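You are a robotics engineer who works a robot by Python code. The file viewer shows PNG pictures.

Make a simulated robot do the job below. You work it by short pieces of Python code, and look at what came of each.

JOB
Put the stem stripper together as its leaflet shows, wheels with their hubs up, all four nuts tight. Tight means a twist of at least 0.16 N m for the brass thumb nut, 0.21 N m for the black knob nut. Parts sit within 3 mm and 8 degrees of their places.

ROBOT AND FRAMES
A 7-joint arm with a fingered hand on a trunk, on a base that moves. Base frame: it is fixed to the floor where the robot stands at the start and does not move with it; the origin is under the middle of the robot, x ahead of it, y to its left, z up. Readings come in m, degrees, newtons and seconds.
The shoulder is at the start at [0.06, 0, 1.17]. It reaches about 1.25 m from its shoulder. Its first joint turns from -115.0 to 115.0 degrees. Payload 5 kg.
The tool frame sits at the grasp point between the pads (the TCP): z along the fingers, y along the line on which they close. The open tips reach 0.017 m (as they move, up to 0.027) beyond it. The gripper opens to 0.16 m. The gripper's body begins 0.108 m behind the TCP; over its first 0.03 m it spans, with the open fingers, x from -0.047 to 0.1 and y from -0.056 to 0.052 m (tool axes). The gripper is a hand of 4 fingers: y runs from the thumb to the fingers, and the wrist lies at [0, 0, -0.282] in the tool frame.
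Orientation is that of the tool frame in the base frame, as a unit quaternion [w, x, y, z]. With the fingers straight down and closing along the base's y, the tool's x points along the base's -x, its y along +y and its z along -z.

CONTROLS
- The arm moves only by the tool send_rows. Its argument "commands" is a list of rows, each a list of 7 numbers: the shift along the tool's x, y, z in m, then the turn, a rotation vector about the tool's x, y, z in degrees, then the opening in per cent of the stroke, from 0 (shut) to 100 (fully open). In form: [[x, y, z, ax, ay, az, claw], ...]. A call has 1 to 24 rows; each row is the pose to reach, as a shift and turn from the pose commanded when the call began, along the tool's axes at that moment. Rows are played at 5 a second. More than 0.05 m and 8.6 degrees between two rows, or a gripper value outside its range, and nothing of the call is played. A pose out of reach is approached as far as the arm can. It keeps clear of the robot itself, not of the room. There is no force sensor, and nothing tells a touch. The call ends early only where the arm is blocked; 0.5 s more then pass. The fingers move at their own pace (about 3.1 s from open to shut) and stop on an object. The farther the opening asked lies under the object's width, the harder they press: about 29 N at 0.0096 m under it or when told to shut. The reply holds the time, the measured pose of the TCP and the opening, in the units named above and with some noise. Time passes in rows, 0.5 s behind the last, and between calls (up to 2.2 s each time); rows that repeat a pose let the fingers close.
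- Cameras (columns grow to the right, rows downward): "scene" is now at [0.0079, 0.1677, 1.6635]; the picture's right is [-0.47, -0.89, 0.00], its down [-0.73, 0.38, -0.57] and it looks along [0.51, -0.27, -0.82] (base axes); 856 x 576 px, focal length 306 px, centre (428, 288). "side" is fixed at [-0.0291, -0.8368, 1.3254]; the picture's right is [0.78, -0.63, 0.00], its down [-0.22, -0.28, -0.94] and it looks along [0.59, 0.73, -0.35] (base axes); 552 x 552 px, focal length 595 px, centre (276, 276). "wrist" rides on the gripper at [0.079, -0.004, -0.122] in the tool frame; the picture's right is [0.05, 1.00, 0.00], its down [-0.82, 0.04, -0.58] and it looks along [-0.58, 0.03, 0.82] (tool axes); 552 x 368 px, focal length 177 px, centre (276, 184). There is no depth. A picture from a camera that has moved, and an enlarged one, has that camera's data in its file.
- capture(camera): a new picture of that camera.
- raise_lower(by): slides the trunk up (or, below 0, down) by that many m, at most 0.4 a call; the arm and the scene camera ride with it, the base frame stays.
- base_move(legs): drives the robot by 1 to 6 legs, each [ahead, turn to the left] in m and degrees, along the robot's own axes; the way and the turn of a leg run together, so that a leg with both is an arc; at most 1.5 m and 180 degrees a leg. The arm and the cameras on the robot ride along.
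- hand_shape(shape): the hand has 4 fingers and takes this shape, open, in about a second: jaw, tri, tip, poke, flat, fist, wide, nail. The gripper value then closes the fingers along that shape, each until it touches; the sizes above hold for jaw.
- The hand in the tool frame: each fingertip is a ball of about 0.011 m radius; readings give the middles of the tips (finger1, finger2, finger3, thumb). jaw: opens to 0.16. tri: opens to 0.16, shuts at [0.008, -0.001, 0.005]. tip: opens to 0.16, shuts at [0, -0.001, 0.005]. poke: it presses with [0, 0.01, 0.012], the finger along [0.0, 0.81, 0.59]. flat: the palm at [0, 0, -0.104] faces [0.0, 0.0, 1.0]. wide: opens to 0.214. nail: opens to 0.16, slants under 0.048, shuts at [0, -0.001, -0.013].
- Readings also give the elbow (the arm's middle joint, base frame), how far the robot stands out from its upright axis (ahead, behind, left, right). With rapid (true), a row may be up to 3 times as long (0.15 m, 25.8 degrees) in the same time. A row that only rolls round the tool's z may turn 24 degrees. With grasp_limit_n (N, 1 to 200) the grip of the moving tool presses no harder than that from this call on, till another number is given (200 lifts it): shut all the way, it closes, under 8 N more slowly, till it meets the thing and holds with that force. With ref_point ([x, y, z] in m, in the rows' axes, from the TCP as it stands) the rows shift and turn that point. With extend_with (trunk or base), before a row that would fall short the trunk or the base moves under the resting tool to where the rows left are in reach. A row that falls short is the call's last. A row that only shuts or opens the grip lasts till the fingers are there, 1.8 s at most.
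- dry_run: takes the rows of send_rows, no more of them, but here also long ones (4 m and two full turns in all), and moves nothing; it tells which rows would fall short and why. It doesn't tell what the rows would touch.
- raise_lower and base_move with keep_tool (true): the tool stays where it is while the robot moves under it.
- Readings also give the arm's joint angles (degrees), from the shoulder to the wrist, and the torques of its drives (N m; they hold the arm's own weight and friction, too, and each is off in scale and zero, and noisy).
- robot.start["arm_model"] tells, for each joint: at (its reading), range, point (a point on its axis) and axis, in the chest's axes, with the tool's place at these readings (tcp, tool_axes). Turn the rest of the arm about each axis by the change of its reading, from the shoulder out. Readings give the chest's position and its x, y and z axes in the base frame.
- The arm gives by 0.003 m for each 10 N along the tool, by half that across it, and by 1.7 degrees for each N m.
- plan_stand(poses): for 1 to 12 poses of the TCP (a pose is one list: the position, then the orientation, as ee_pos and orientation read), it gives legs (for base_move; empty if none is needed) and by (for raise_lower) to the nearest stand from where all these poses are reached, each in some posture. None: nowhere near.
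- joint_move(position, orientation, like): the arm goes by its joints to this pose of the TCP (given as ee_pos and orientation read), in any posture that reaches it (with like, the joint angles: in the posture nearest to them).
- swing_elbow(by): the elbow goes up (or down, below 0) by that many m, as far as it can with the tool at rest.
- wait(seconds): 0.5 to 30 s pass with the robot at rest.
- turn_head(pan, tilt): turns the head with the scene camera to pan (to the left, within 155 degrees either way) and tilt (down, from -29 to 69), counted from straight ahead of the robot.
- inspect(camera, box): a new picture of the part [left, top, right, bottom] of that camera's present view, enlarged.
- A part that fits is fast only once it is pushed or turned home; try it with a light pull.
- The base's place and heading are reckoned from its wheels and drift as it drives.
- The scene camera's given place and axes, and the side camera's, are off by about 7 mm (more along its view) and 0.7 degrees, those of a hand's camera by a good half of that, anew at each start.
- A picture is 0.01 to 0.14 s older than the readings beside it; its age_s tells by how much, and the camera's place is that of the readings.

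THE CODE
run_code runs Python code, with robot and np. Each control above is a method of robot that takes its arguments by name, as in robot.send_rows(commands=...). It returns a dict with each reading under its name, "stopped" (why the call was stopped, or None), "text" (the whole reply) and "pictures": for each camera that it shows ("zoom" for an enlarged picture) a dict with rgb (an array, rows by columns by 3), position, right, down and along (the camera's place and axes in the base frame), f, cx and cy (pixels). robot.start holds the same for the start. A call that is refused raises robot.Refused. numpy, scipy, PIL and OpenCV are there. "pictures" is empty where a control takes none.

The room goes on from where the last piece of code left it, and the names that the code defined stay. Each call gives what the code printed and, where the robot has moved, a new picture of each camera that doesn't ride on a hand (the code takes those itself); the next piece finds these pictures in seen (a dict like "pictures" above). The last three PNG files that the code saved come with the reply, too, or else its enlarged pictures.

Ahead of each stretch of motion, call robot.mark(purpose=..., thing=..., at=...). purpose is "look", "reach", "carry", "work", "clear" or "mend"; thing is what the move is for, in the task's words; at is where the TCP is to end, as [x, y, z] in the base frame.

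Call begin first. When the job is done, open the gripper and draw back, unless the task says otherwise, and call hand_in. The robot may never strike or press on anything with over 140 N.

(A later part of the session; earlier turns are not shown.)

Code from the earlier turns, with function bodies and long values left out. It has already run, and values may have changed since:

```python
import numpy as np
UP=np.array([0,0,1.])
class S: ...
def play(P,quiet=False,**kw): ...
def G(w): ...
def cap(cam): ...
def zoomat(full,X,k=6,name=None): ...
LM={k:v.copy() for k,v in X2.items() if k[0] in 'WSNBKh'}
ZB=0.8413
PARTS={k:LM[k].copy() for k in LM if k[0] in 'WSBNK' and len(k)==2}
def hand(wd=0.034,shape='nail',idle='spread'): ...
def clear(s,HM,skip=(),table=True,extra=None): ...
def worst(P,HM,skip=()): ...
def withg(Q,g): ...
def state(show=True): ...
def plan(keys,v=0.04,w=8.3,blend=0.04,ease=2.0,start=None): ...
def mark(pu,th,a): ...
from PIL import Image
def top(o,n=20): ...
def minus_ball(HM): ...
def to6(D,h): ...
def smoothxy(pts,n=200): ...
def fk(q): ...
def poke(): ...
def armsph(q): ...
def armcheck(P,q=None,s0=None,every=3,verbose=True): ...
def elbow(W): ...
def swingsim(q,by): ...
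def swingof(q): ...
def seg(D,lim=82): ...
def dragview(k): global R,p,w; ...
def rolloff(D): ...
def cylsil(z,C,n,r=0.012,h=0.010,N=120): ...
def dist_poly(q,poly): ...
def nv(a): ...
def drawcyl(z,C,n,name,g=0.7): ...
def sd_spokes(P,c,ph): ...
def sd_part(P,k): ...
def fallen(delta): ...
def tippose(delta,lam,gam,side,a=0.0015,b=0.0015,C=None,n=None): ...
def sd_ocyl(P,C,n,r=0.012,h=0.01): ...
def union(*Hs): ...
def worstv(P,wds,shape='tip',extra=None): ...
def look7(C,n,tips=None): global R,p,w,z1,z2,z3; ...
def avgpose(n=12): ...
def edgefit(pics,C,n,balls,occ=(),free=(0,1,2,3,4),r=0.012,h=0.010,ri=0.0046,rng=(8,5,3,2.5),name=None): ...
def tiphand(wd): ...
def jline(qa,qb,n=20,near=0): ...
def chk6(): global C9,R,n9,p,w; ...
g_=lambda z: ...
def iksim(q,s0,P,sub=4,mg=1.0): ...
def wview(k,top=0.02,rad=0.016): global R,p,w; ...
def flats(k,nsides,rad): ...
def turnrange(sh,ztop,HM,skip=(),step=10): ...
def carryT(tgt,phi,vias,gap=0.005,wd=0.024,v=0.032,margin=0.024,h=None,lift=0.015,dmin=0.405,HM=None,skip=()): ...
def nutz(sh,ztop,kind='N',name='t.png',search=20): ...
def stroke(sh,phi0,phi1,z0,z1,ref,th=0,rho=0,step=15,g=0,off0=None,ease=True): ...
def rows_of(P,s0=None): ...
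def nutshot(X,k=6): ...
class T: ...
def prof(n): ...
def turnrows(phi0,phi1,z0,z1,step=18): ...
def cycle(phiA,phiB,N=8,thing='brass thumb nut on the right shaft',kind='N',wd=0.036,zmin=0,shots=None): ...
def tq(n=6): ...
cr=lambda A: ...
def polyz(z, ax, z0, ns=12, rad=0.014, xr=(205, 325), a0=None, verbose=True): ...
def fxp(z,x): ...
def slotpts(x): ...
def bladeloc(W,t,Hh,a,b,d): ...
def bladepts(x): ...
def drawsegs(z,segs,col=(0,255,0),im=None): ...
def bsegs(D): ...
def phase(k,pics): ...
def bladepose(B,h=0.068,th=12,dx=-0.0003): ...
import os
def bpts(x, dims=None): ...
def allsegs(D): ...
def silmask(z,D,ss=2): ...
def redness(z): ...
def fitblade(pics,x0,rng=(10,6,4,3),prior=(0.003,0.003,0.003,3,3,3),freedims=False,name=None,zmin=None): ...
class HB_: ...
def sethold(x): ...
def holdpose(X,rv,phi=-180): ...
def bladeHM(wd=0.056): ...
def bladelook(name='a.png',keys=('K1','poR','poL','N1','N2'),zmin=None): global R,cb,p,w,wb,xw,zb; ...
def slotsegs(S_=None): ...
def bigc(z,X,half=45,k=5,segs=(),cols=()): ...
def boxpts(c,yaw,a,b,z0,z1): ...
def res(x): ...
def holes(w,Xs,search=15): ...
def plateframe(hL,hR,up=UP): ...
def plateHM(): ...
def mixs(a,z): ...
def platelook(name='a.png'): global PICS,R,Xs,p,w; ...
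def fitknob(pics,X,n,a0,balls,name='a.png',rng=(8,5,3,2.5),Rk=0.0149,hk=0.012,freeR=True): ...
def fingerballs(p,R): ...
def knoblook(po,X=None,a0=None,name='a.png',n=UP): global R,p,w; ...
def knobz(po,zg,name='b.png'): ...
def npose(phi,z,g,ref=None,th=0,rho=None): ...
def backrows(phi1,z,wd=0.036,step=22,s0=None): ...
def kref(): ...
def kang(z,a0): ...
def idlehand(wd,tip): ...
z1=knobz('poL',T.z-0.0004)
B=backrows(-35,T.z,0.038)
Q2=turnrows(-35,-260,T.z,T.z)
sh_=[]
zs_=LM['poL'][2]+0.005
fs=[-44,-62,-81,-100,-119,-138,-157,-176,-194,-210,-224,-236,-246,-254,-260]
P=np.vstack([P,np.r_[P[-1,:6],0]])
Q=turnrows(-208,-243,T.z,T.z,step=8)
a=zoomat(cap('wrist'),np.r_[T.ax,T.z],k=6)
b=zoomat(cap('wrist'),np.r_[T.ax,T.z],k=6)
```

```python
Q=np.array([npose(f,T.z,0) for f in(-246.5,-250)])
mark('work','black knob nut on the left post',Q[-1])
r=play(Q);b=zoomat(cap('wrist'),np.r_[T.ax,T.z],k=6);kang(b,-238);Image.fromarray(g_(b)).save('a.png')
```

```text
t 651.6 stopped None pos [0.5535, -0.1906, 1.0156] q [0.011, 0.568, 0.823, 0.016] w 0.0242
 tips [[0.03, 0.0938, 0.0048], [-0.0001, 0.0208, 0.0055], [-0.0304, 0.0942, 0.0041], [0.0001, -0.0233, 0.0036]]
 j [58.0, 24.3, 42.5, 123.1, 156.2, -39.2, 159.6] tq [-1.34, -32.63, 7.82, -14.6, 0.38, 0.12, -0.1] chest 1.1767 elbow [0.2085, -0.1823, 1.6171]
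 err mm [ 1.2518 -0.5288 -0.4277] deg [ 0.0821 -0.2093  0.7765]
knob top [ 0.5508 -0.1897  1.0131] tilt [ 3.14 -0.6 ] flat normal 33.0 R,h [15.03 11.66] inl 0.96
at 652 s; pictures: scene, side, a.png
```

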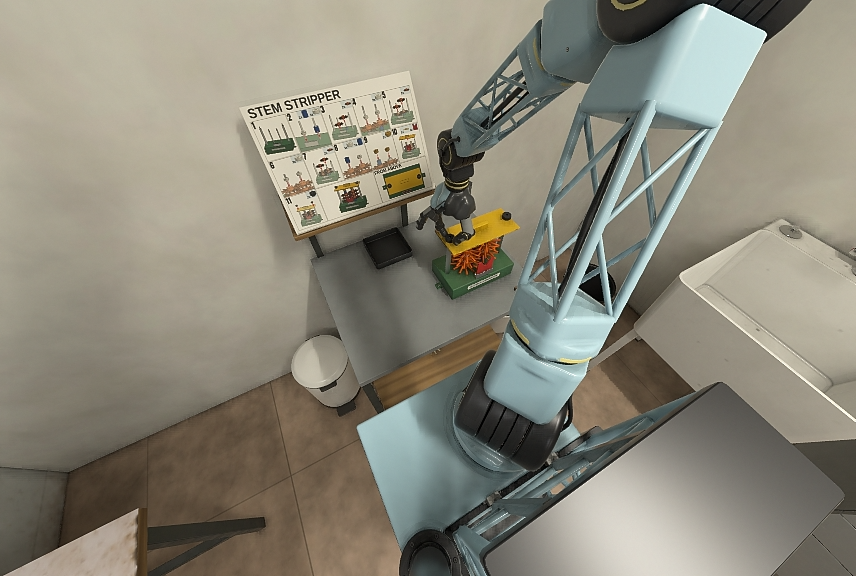

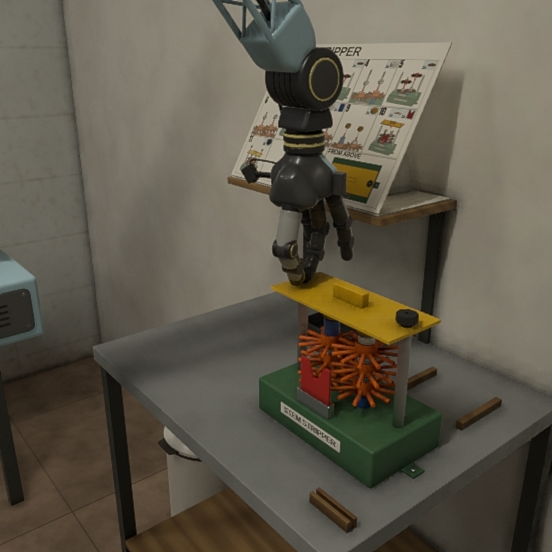

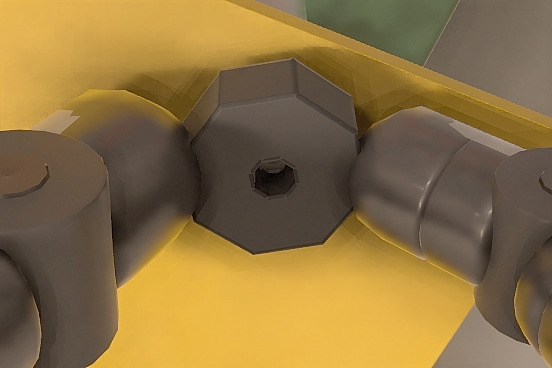

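```python
PARTS['K2']=np.r_[LM['poL'][:2],1.0133];S.ep=np.zeros(3);S.eR=np.eye(3)
s0=S.s.copy();gA=G(0.042);end=np.array([0.43,-0.21,1.11,-215,0,0])
P=plan(withg(np.array([s0+[-0.001,0,0.024,0,0,0],[0.52,-0.192,1.062,-243,0,-2],end]),gA),v=0.026,blend=0.012,ease=2.2,start=np.r_[s0,gA]);P=np.vstack([np.r_[s0,gA],P])
wds=np.interp(np.arange(len(P)),[3,4],[0.042,0.05]);wds=np.minimum(0.16,wds+0.0105*np.maximum(np.arange(len(P))-4,0));P[:,6]=G(wds);P[-1,6]=100
worstv(P,wds);worst(P[3:],hand(0.05,'tip'));armcheck(P);print(P.round(3));print(clear(end,hand(0.16,'tip'))[:2]);print(robot.dry_run(commands=rows_of(P))['text'])
```

```text
rows 10 [('plate2', 3.1, 'thumb', 0), ('shelf', 4.3, 'f3', 2), ('K2', 5.1, 'thumb', 0), ('poL', 17.4, 'thumb', 0), ('leaf', 20.3, 'f3', 2), ('handle', 125.2, 'f2', 7)]
rows 7 worst [('shelf', 17, 'f3', 0.0), ('K2', 24, 'f2', 0.0), ('leaf', 26, 'f3', 0.0), ('poL', 32, 'f2', 0.0), ('plate2', 62, 'f2', 1.7)]
 arm: [('leaf', 218, 0), ('shelf', 242, 0), ('handle', 266, 0), ('poL', 267, 0)] end q [108.  13.  85. 131. 163. -49. 113.] elbow [ 0.06 -0.12  1.66] limit margin [ 4. 31. 62. 16.  1. 66. 12.] min|j6| 39 max step 11
[[   0.552   -0.19     1.016 -250.       0.      -2.      26.25 ]
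 [   0.552   -0.19     1.022 -250.       0.      -2.      26.25 ]
 [   0.549   -0.19     1.038 -249.567    0.      -2.      26.25 ]
 [   0.532   -0.191    1.054 -245.693    0.      -2.      26.25 ]
 [   0.512   -0.194    1.066 -240.425    0.      -1.814   31.25 ]
 [   0.491   -0.198    1.078 -233.91     0.      -1.351   37.813]
 [   0.47    -0.202    1.089 -227.384    0.      -0.885   44.375]
 [   0.449   -0.206    1.1   -220.919    0.      -0.423   50.938]
 [   0.435   -0.209    1.107 -216.476    0.      -0.105   57.5  ]
 [   0.43    -0.21     1.11  -215.       0.       0.     100.   ]]
[(np.float64(0.10472385815968295), 'plate2', np.str_('f2')), (np.float64(0.10540978657193695), 'K2', np.str_('f2'))]
every row is in reach
fingertips at the last pose, as now bent (base frame): [[0.459, -0.116, 1.104], [0.442, -0.193, 1.103], [0.509, -0.15, 1.105], [0.416, -0.23, 1.105]]
at 652 s; pictures: scene, side
```

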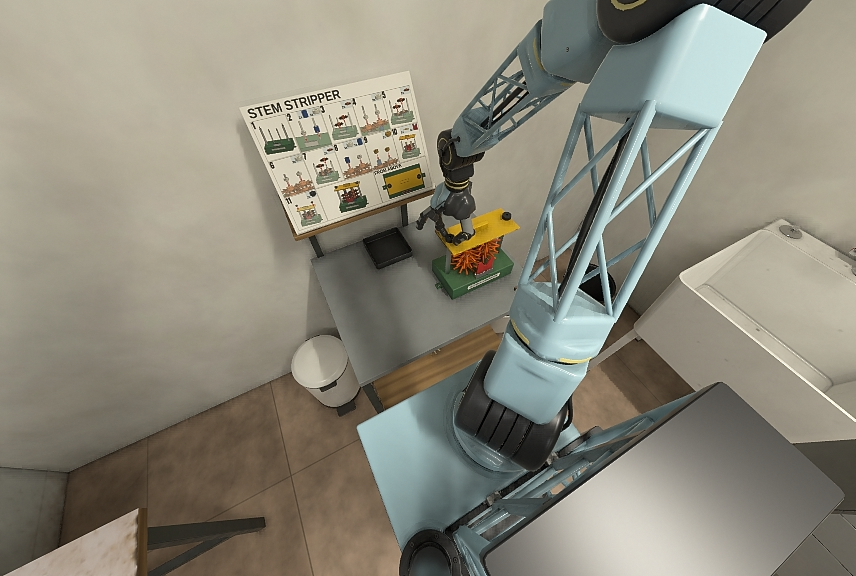

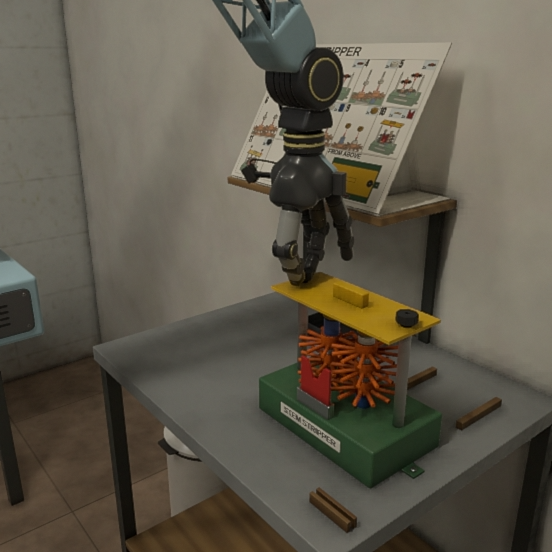

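```python
end=np.array([0.50,-0.07,1.105,-190,0,0])
P=plan(withg(np.array([s0+[0,0,0.006,12,0,0],s0+[-0.001,0,0.026,27,0,0],[0.53,-0.16,1.07,-208,0,-1.5],end]),gA),v=0.026,blend=0.012,ease=2.0,start=np.r_[s0,gA]);P=np.vstack([np.r_[s0,gA],P])
i0=int(np.argmax(P[:,2]>1.055));wds=np.minimum(0.16,0.042+0.02*np.maximum(np.arange(len(P))-i0,0));P[:,6]=G(wds);P[-1,6]=100
worstv(P,wds);qq=armcheck(P);print(P.round(3));dr=robot.dry_run(commands=rows_of(P))['text'];print(dr)
```

```text
rows 12 [('plate2', 3.1, 'thumb', 0), ('K2', 5.1, 'thumb', 0), ('shelf', 15.1, 'f3', 3.5), ('poL', 17.4, 'thumb', 0)]
 arm: [('leaf', 218, 0), ('shelf', 242, 0), ('handle', 266, 0), ('poL', 267, 0)] end q [ 77.  13.  75. 129. 163. -49. 108.] elbow [ 0.13 -0.11  1.66] limit margin [35. 31. 72. 18.  1. 66. 12.] min|j6| 39 max step 8
[[   0.552   -0.19     1.016 -250.       0.      -2.      26.25 ]
 [   0.552   -0.19     1.017 -247.93     0.      -2.      26.25 ]
 [   0.552   -0.19     1.02  -241.741    0.      -2.      26.25 ]
 [   0.552   -0.19     1.028 -233.504    0.      -2.      26.25 ]
 [   0.551   -0.189    1.039 -225.268    0.      -1.981   26.25 ]
 [   0.543   -0.178    1.053 -217.033    0.      -1.801   26.25 ]
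 [   0.531   -0.161    1.068 -209.009    0.      -1.516   26.25 ]
 [   0.523   -0.139    1.078 -203.766    0.      -1.147   38.75 ]
 [   0.515   -0.116    1.087 -199.173    0.      -0.764   51.25 ]
 [   0.508   -0.093    1.096 -194.58     0.      -0.382   63.75 ]
 [   0.502   -0.076    1.103 -191.142    0.      -0.095   76.25 ]
 [   0.5     -0.07     1.105 -190.       0.       0.     100.   ]]
every row is in reach
fingertips at the last pose, as now bent (base frame): [[0.487, 0.027, 1.099], [0.504, -0.05, 1.098], [0.546, 0.018, 1.1], [0.496, -0.094, 1.1]]
at 652 s; pictures: scene, side
```

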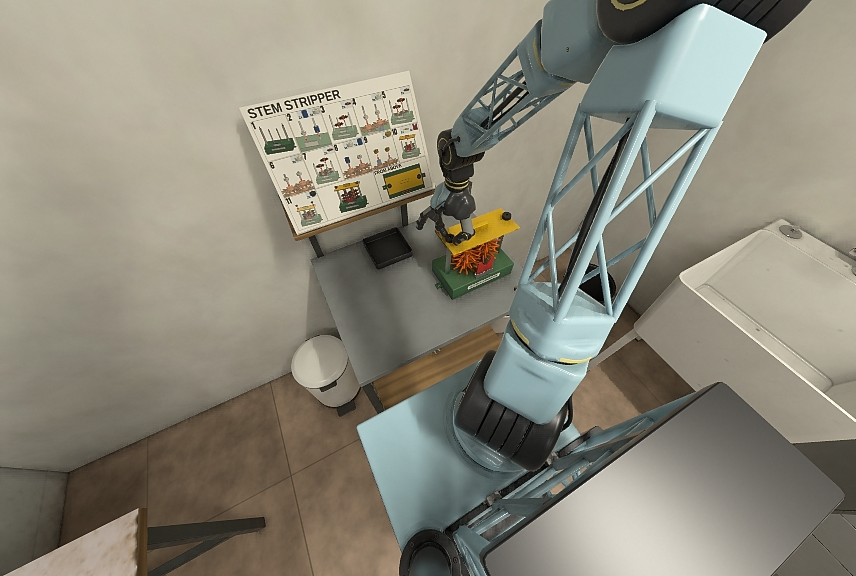

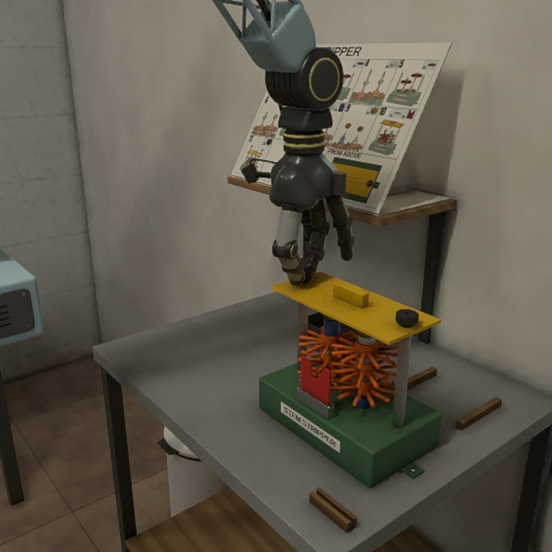

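```python
mark('clear','black knob nut on the left post',end)
r=play(P)
knobz('poL',1.0133,'t.png');knobz('poR',1.0133,'t.png')
for po,a0 in(('poL',33),('poR',11.6)):
    X=np.r_[LM[po][:2],1.0133];fitknob([zoomat(cap('side'),X-[0,0,0.006],k=11)]+([zoomat(cap('wrist'),X,k=6)] if po=='poL' else []),X,UP,a0,[],None)
for sh in('shL','shR'): nutz(sh,0.9721,name='t.png')
zb=zoomat(cap('side'),[0.487,-0.293,0.88],k=6);x=fitblade([zb],np.r_[0.487,-0.2929,ZB,0,0,-0.4],zmin=ZB+0.026)
os.remove('t.png')
Image.fromarray(g_(zoomat(cap('side'),[0.55,-0.293,0.92],k=2.6))).resize((1104,1104),Image.LANCZOS).save('a.png')
Image.fromarray(g_(cap('wrist'))).resize((1104,736)).save('b.png')
Image.fromarray(np.hstack([g_(zoomat(cap('side'),[0.551,-0.257,0.91],k=5)),g_(zoomat(cap('side'),[0.5505,-0.329,0.91],k=5))])).save('c.png')
```

```text
t 656.4 stopped None pos [0.5005, -0.0707, 1.1035] q [0.0, 0.088, 0.996, 0.001] w 0.1368
 tips [[0.0307, 0.1223, -0.0127], [0.0, 0.0828, 0.0064], [-0.0289, 0.1242, -0.0156], [0.0001, -0.0839, 0.0049]]
 j [83.1, 27.5, 88.3, 128.8, 146.0, -55.6, 126.0] tq [-1.78, -19.77, 10.67, -14.13, 0.19, -0.12, -0.41] chest 1.1761 elbow [0.134, -0.2261, 1.6175]
 err mm [ 0.5 -0.7 -1.5] deg [ 0.1142 -0.01   -0.0983]
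poL knob top - stud tip 5.04 mm lateral 0.07 q 0.85
poR knob top - stud tip 4.98 mm lateral 0.01 q 0.76
knob top [ 0.5513 -0.1903  1.0133] tilt [-0.21 -0.89] flat normal 31.6 R,h [14.83 12.  ] inl 0.93
knob top [ 0.55   -0.396   1.0131] tilt [-1.02 -0.92] flat normal 10.3 R,h [14.92 11.88] inl 0.94
shL nut top - stud tip 2.6 mm lateral 0.94 q 0.00
shR nut top - stud tip -2.5 mm lateral 0.84 q 0.00
blade [ 0.4866 -0.2926  0.8408] rot [-0.25  0.4  -0.68] dims  n 70 med 0.32
at 657 s; pictures: scene, side, a.png, b.png, c.png
```

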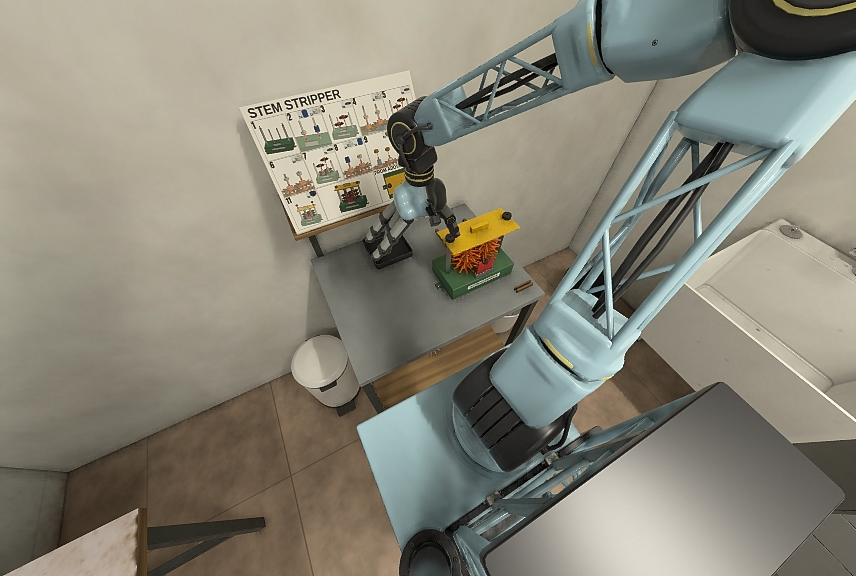

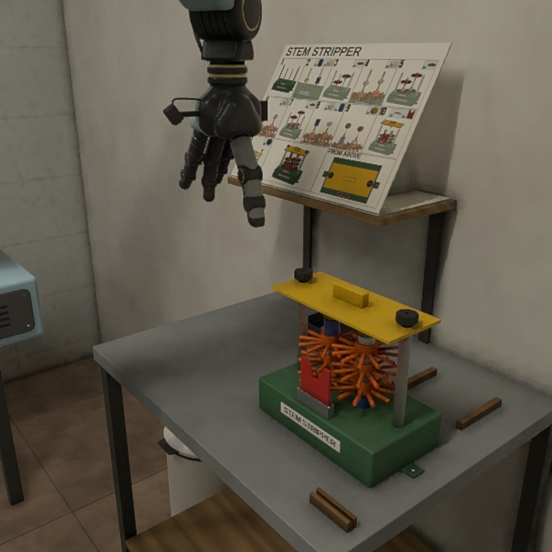

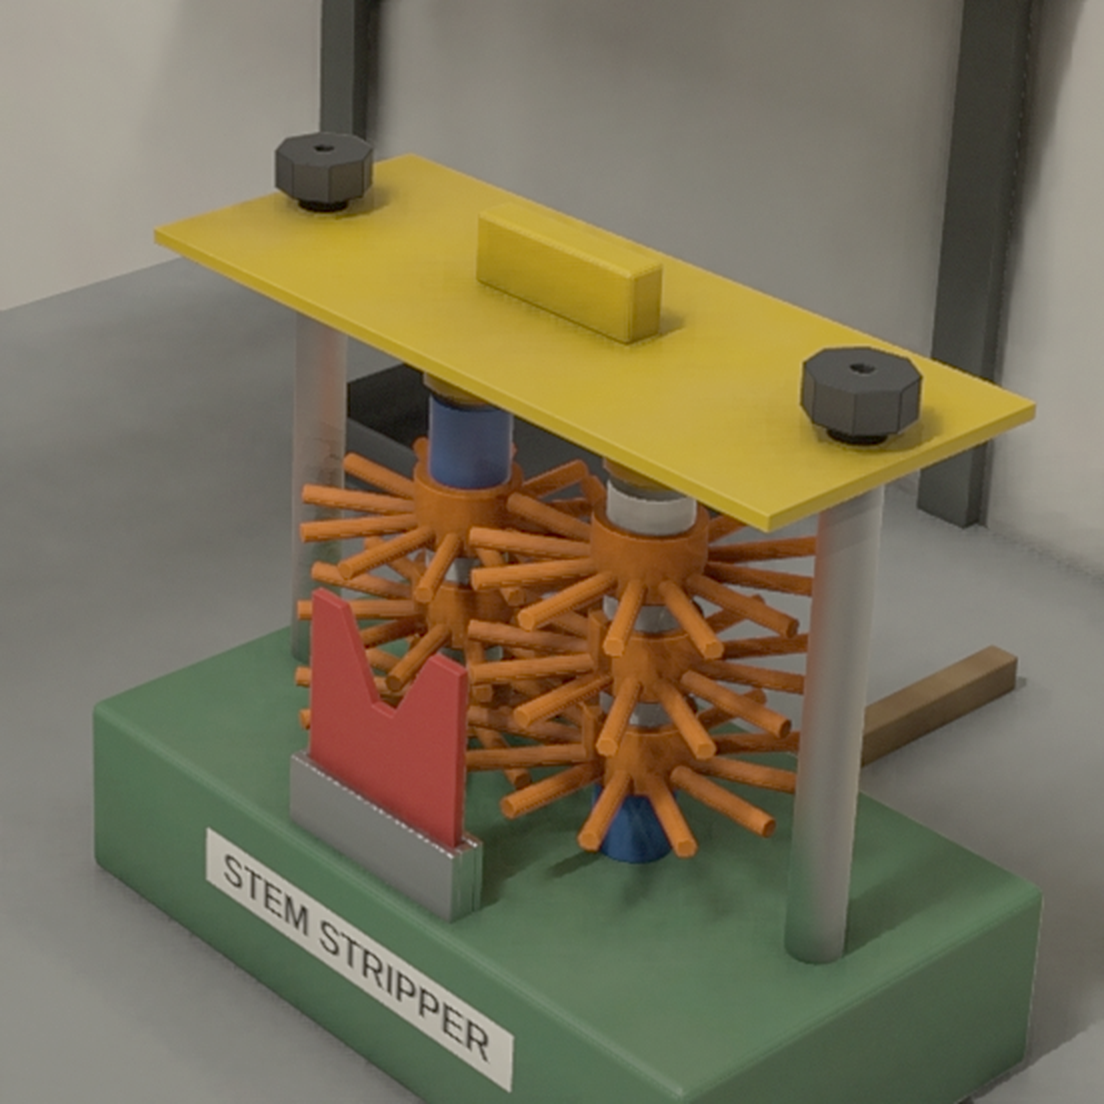

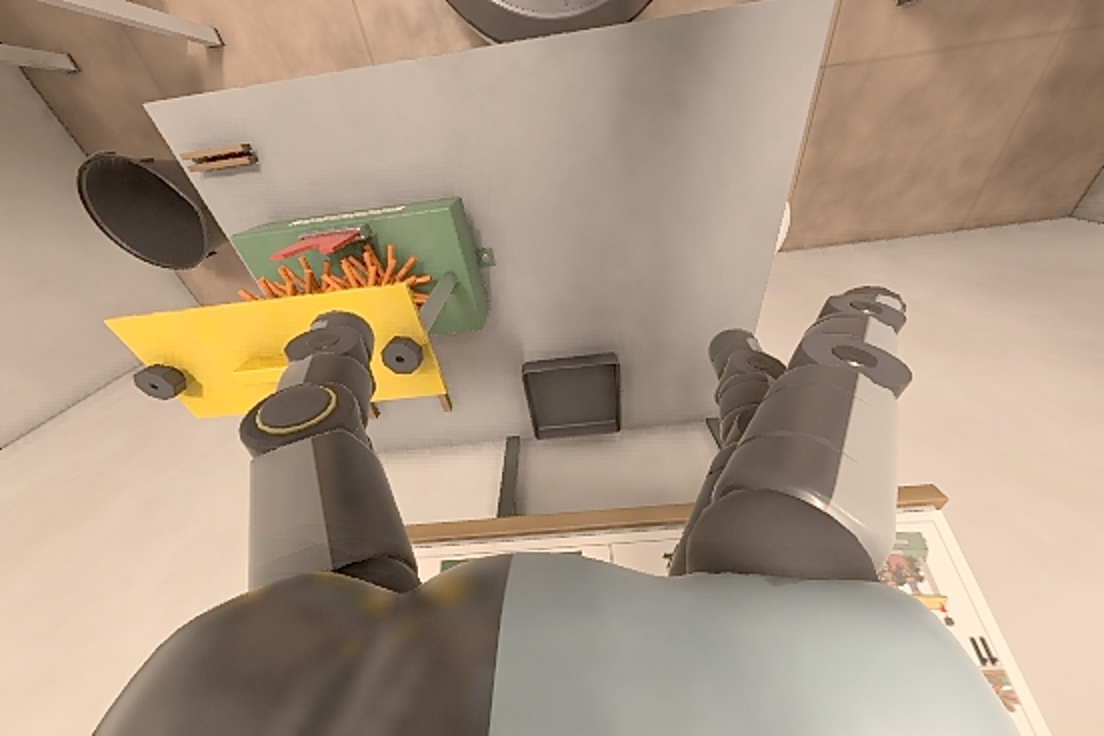

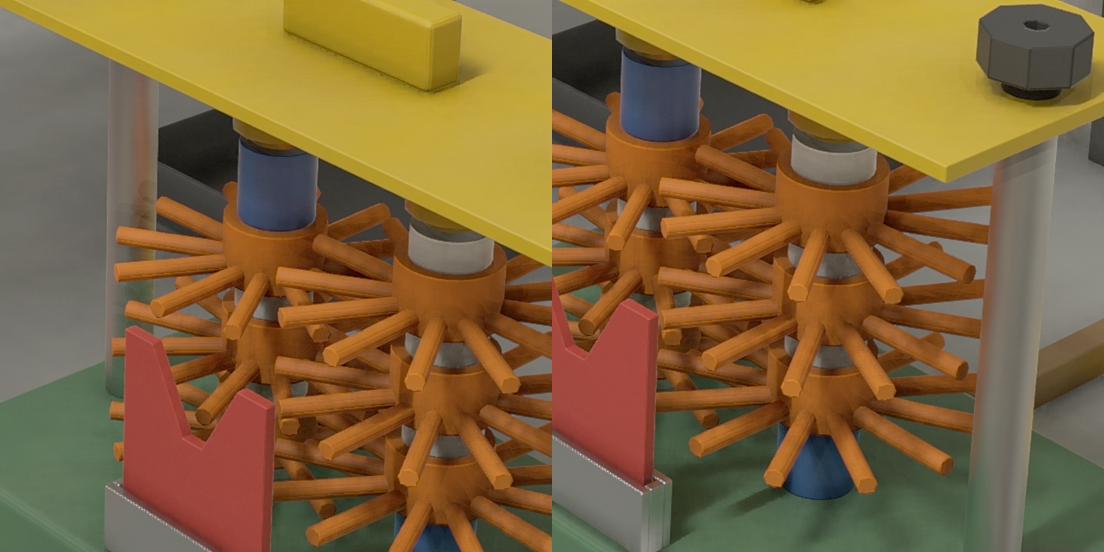

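Request:
hand_in()

```text
Handed in.
```

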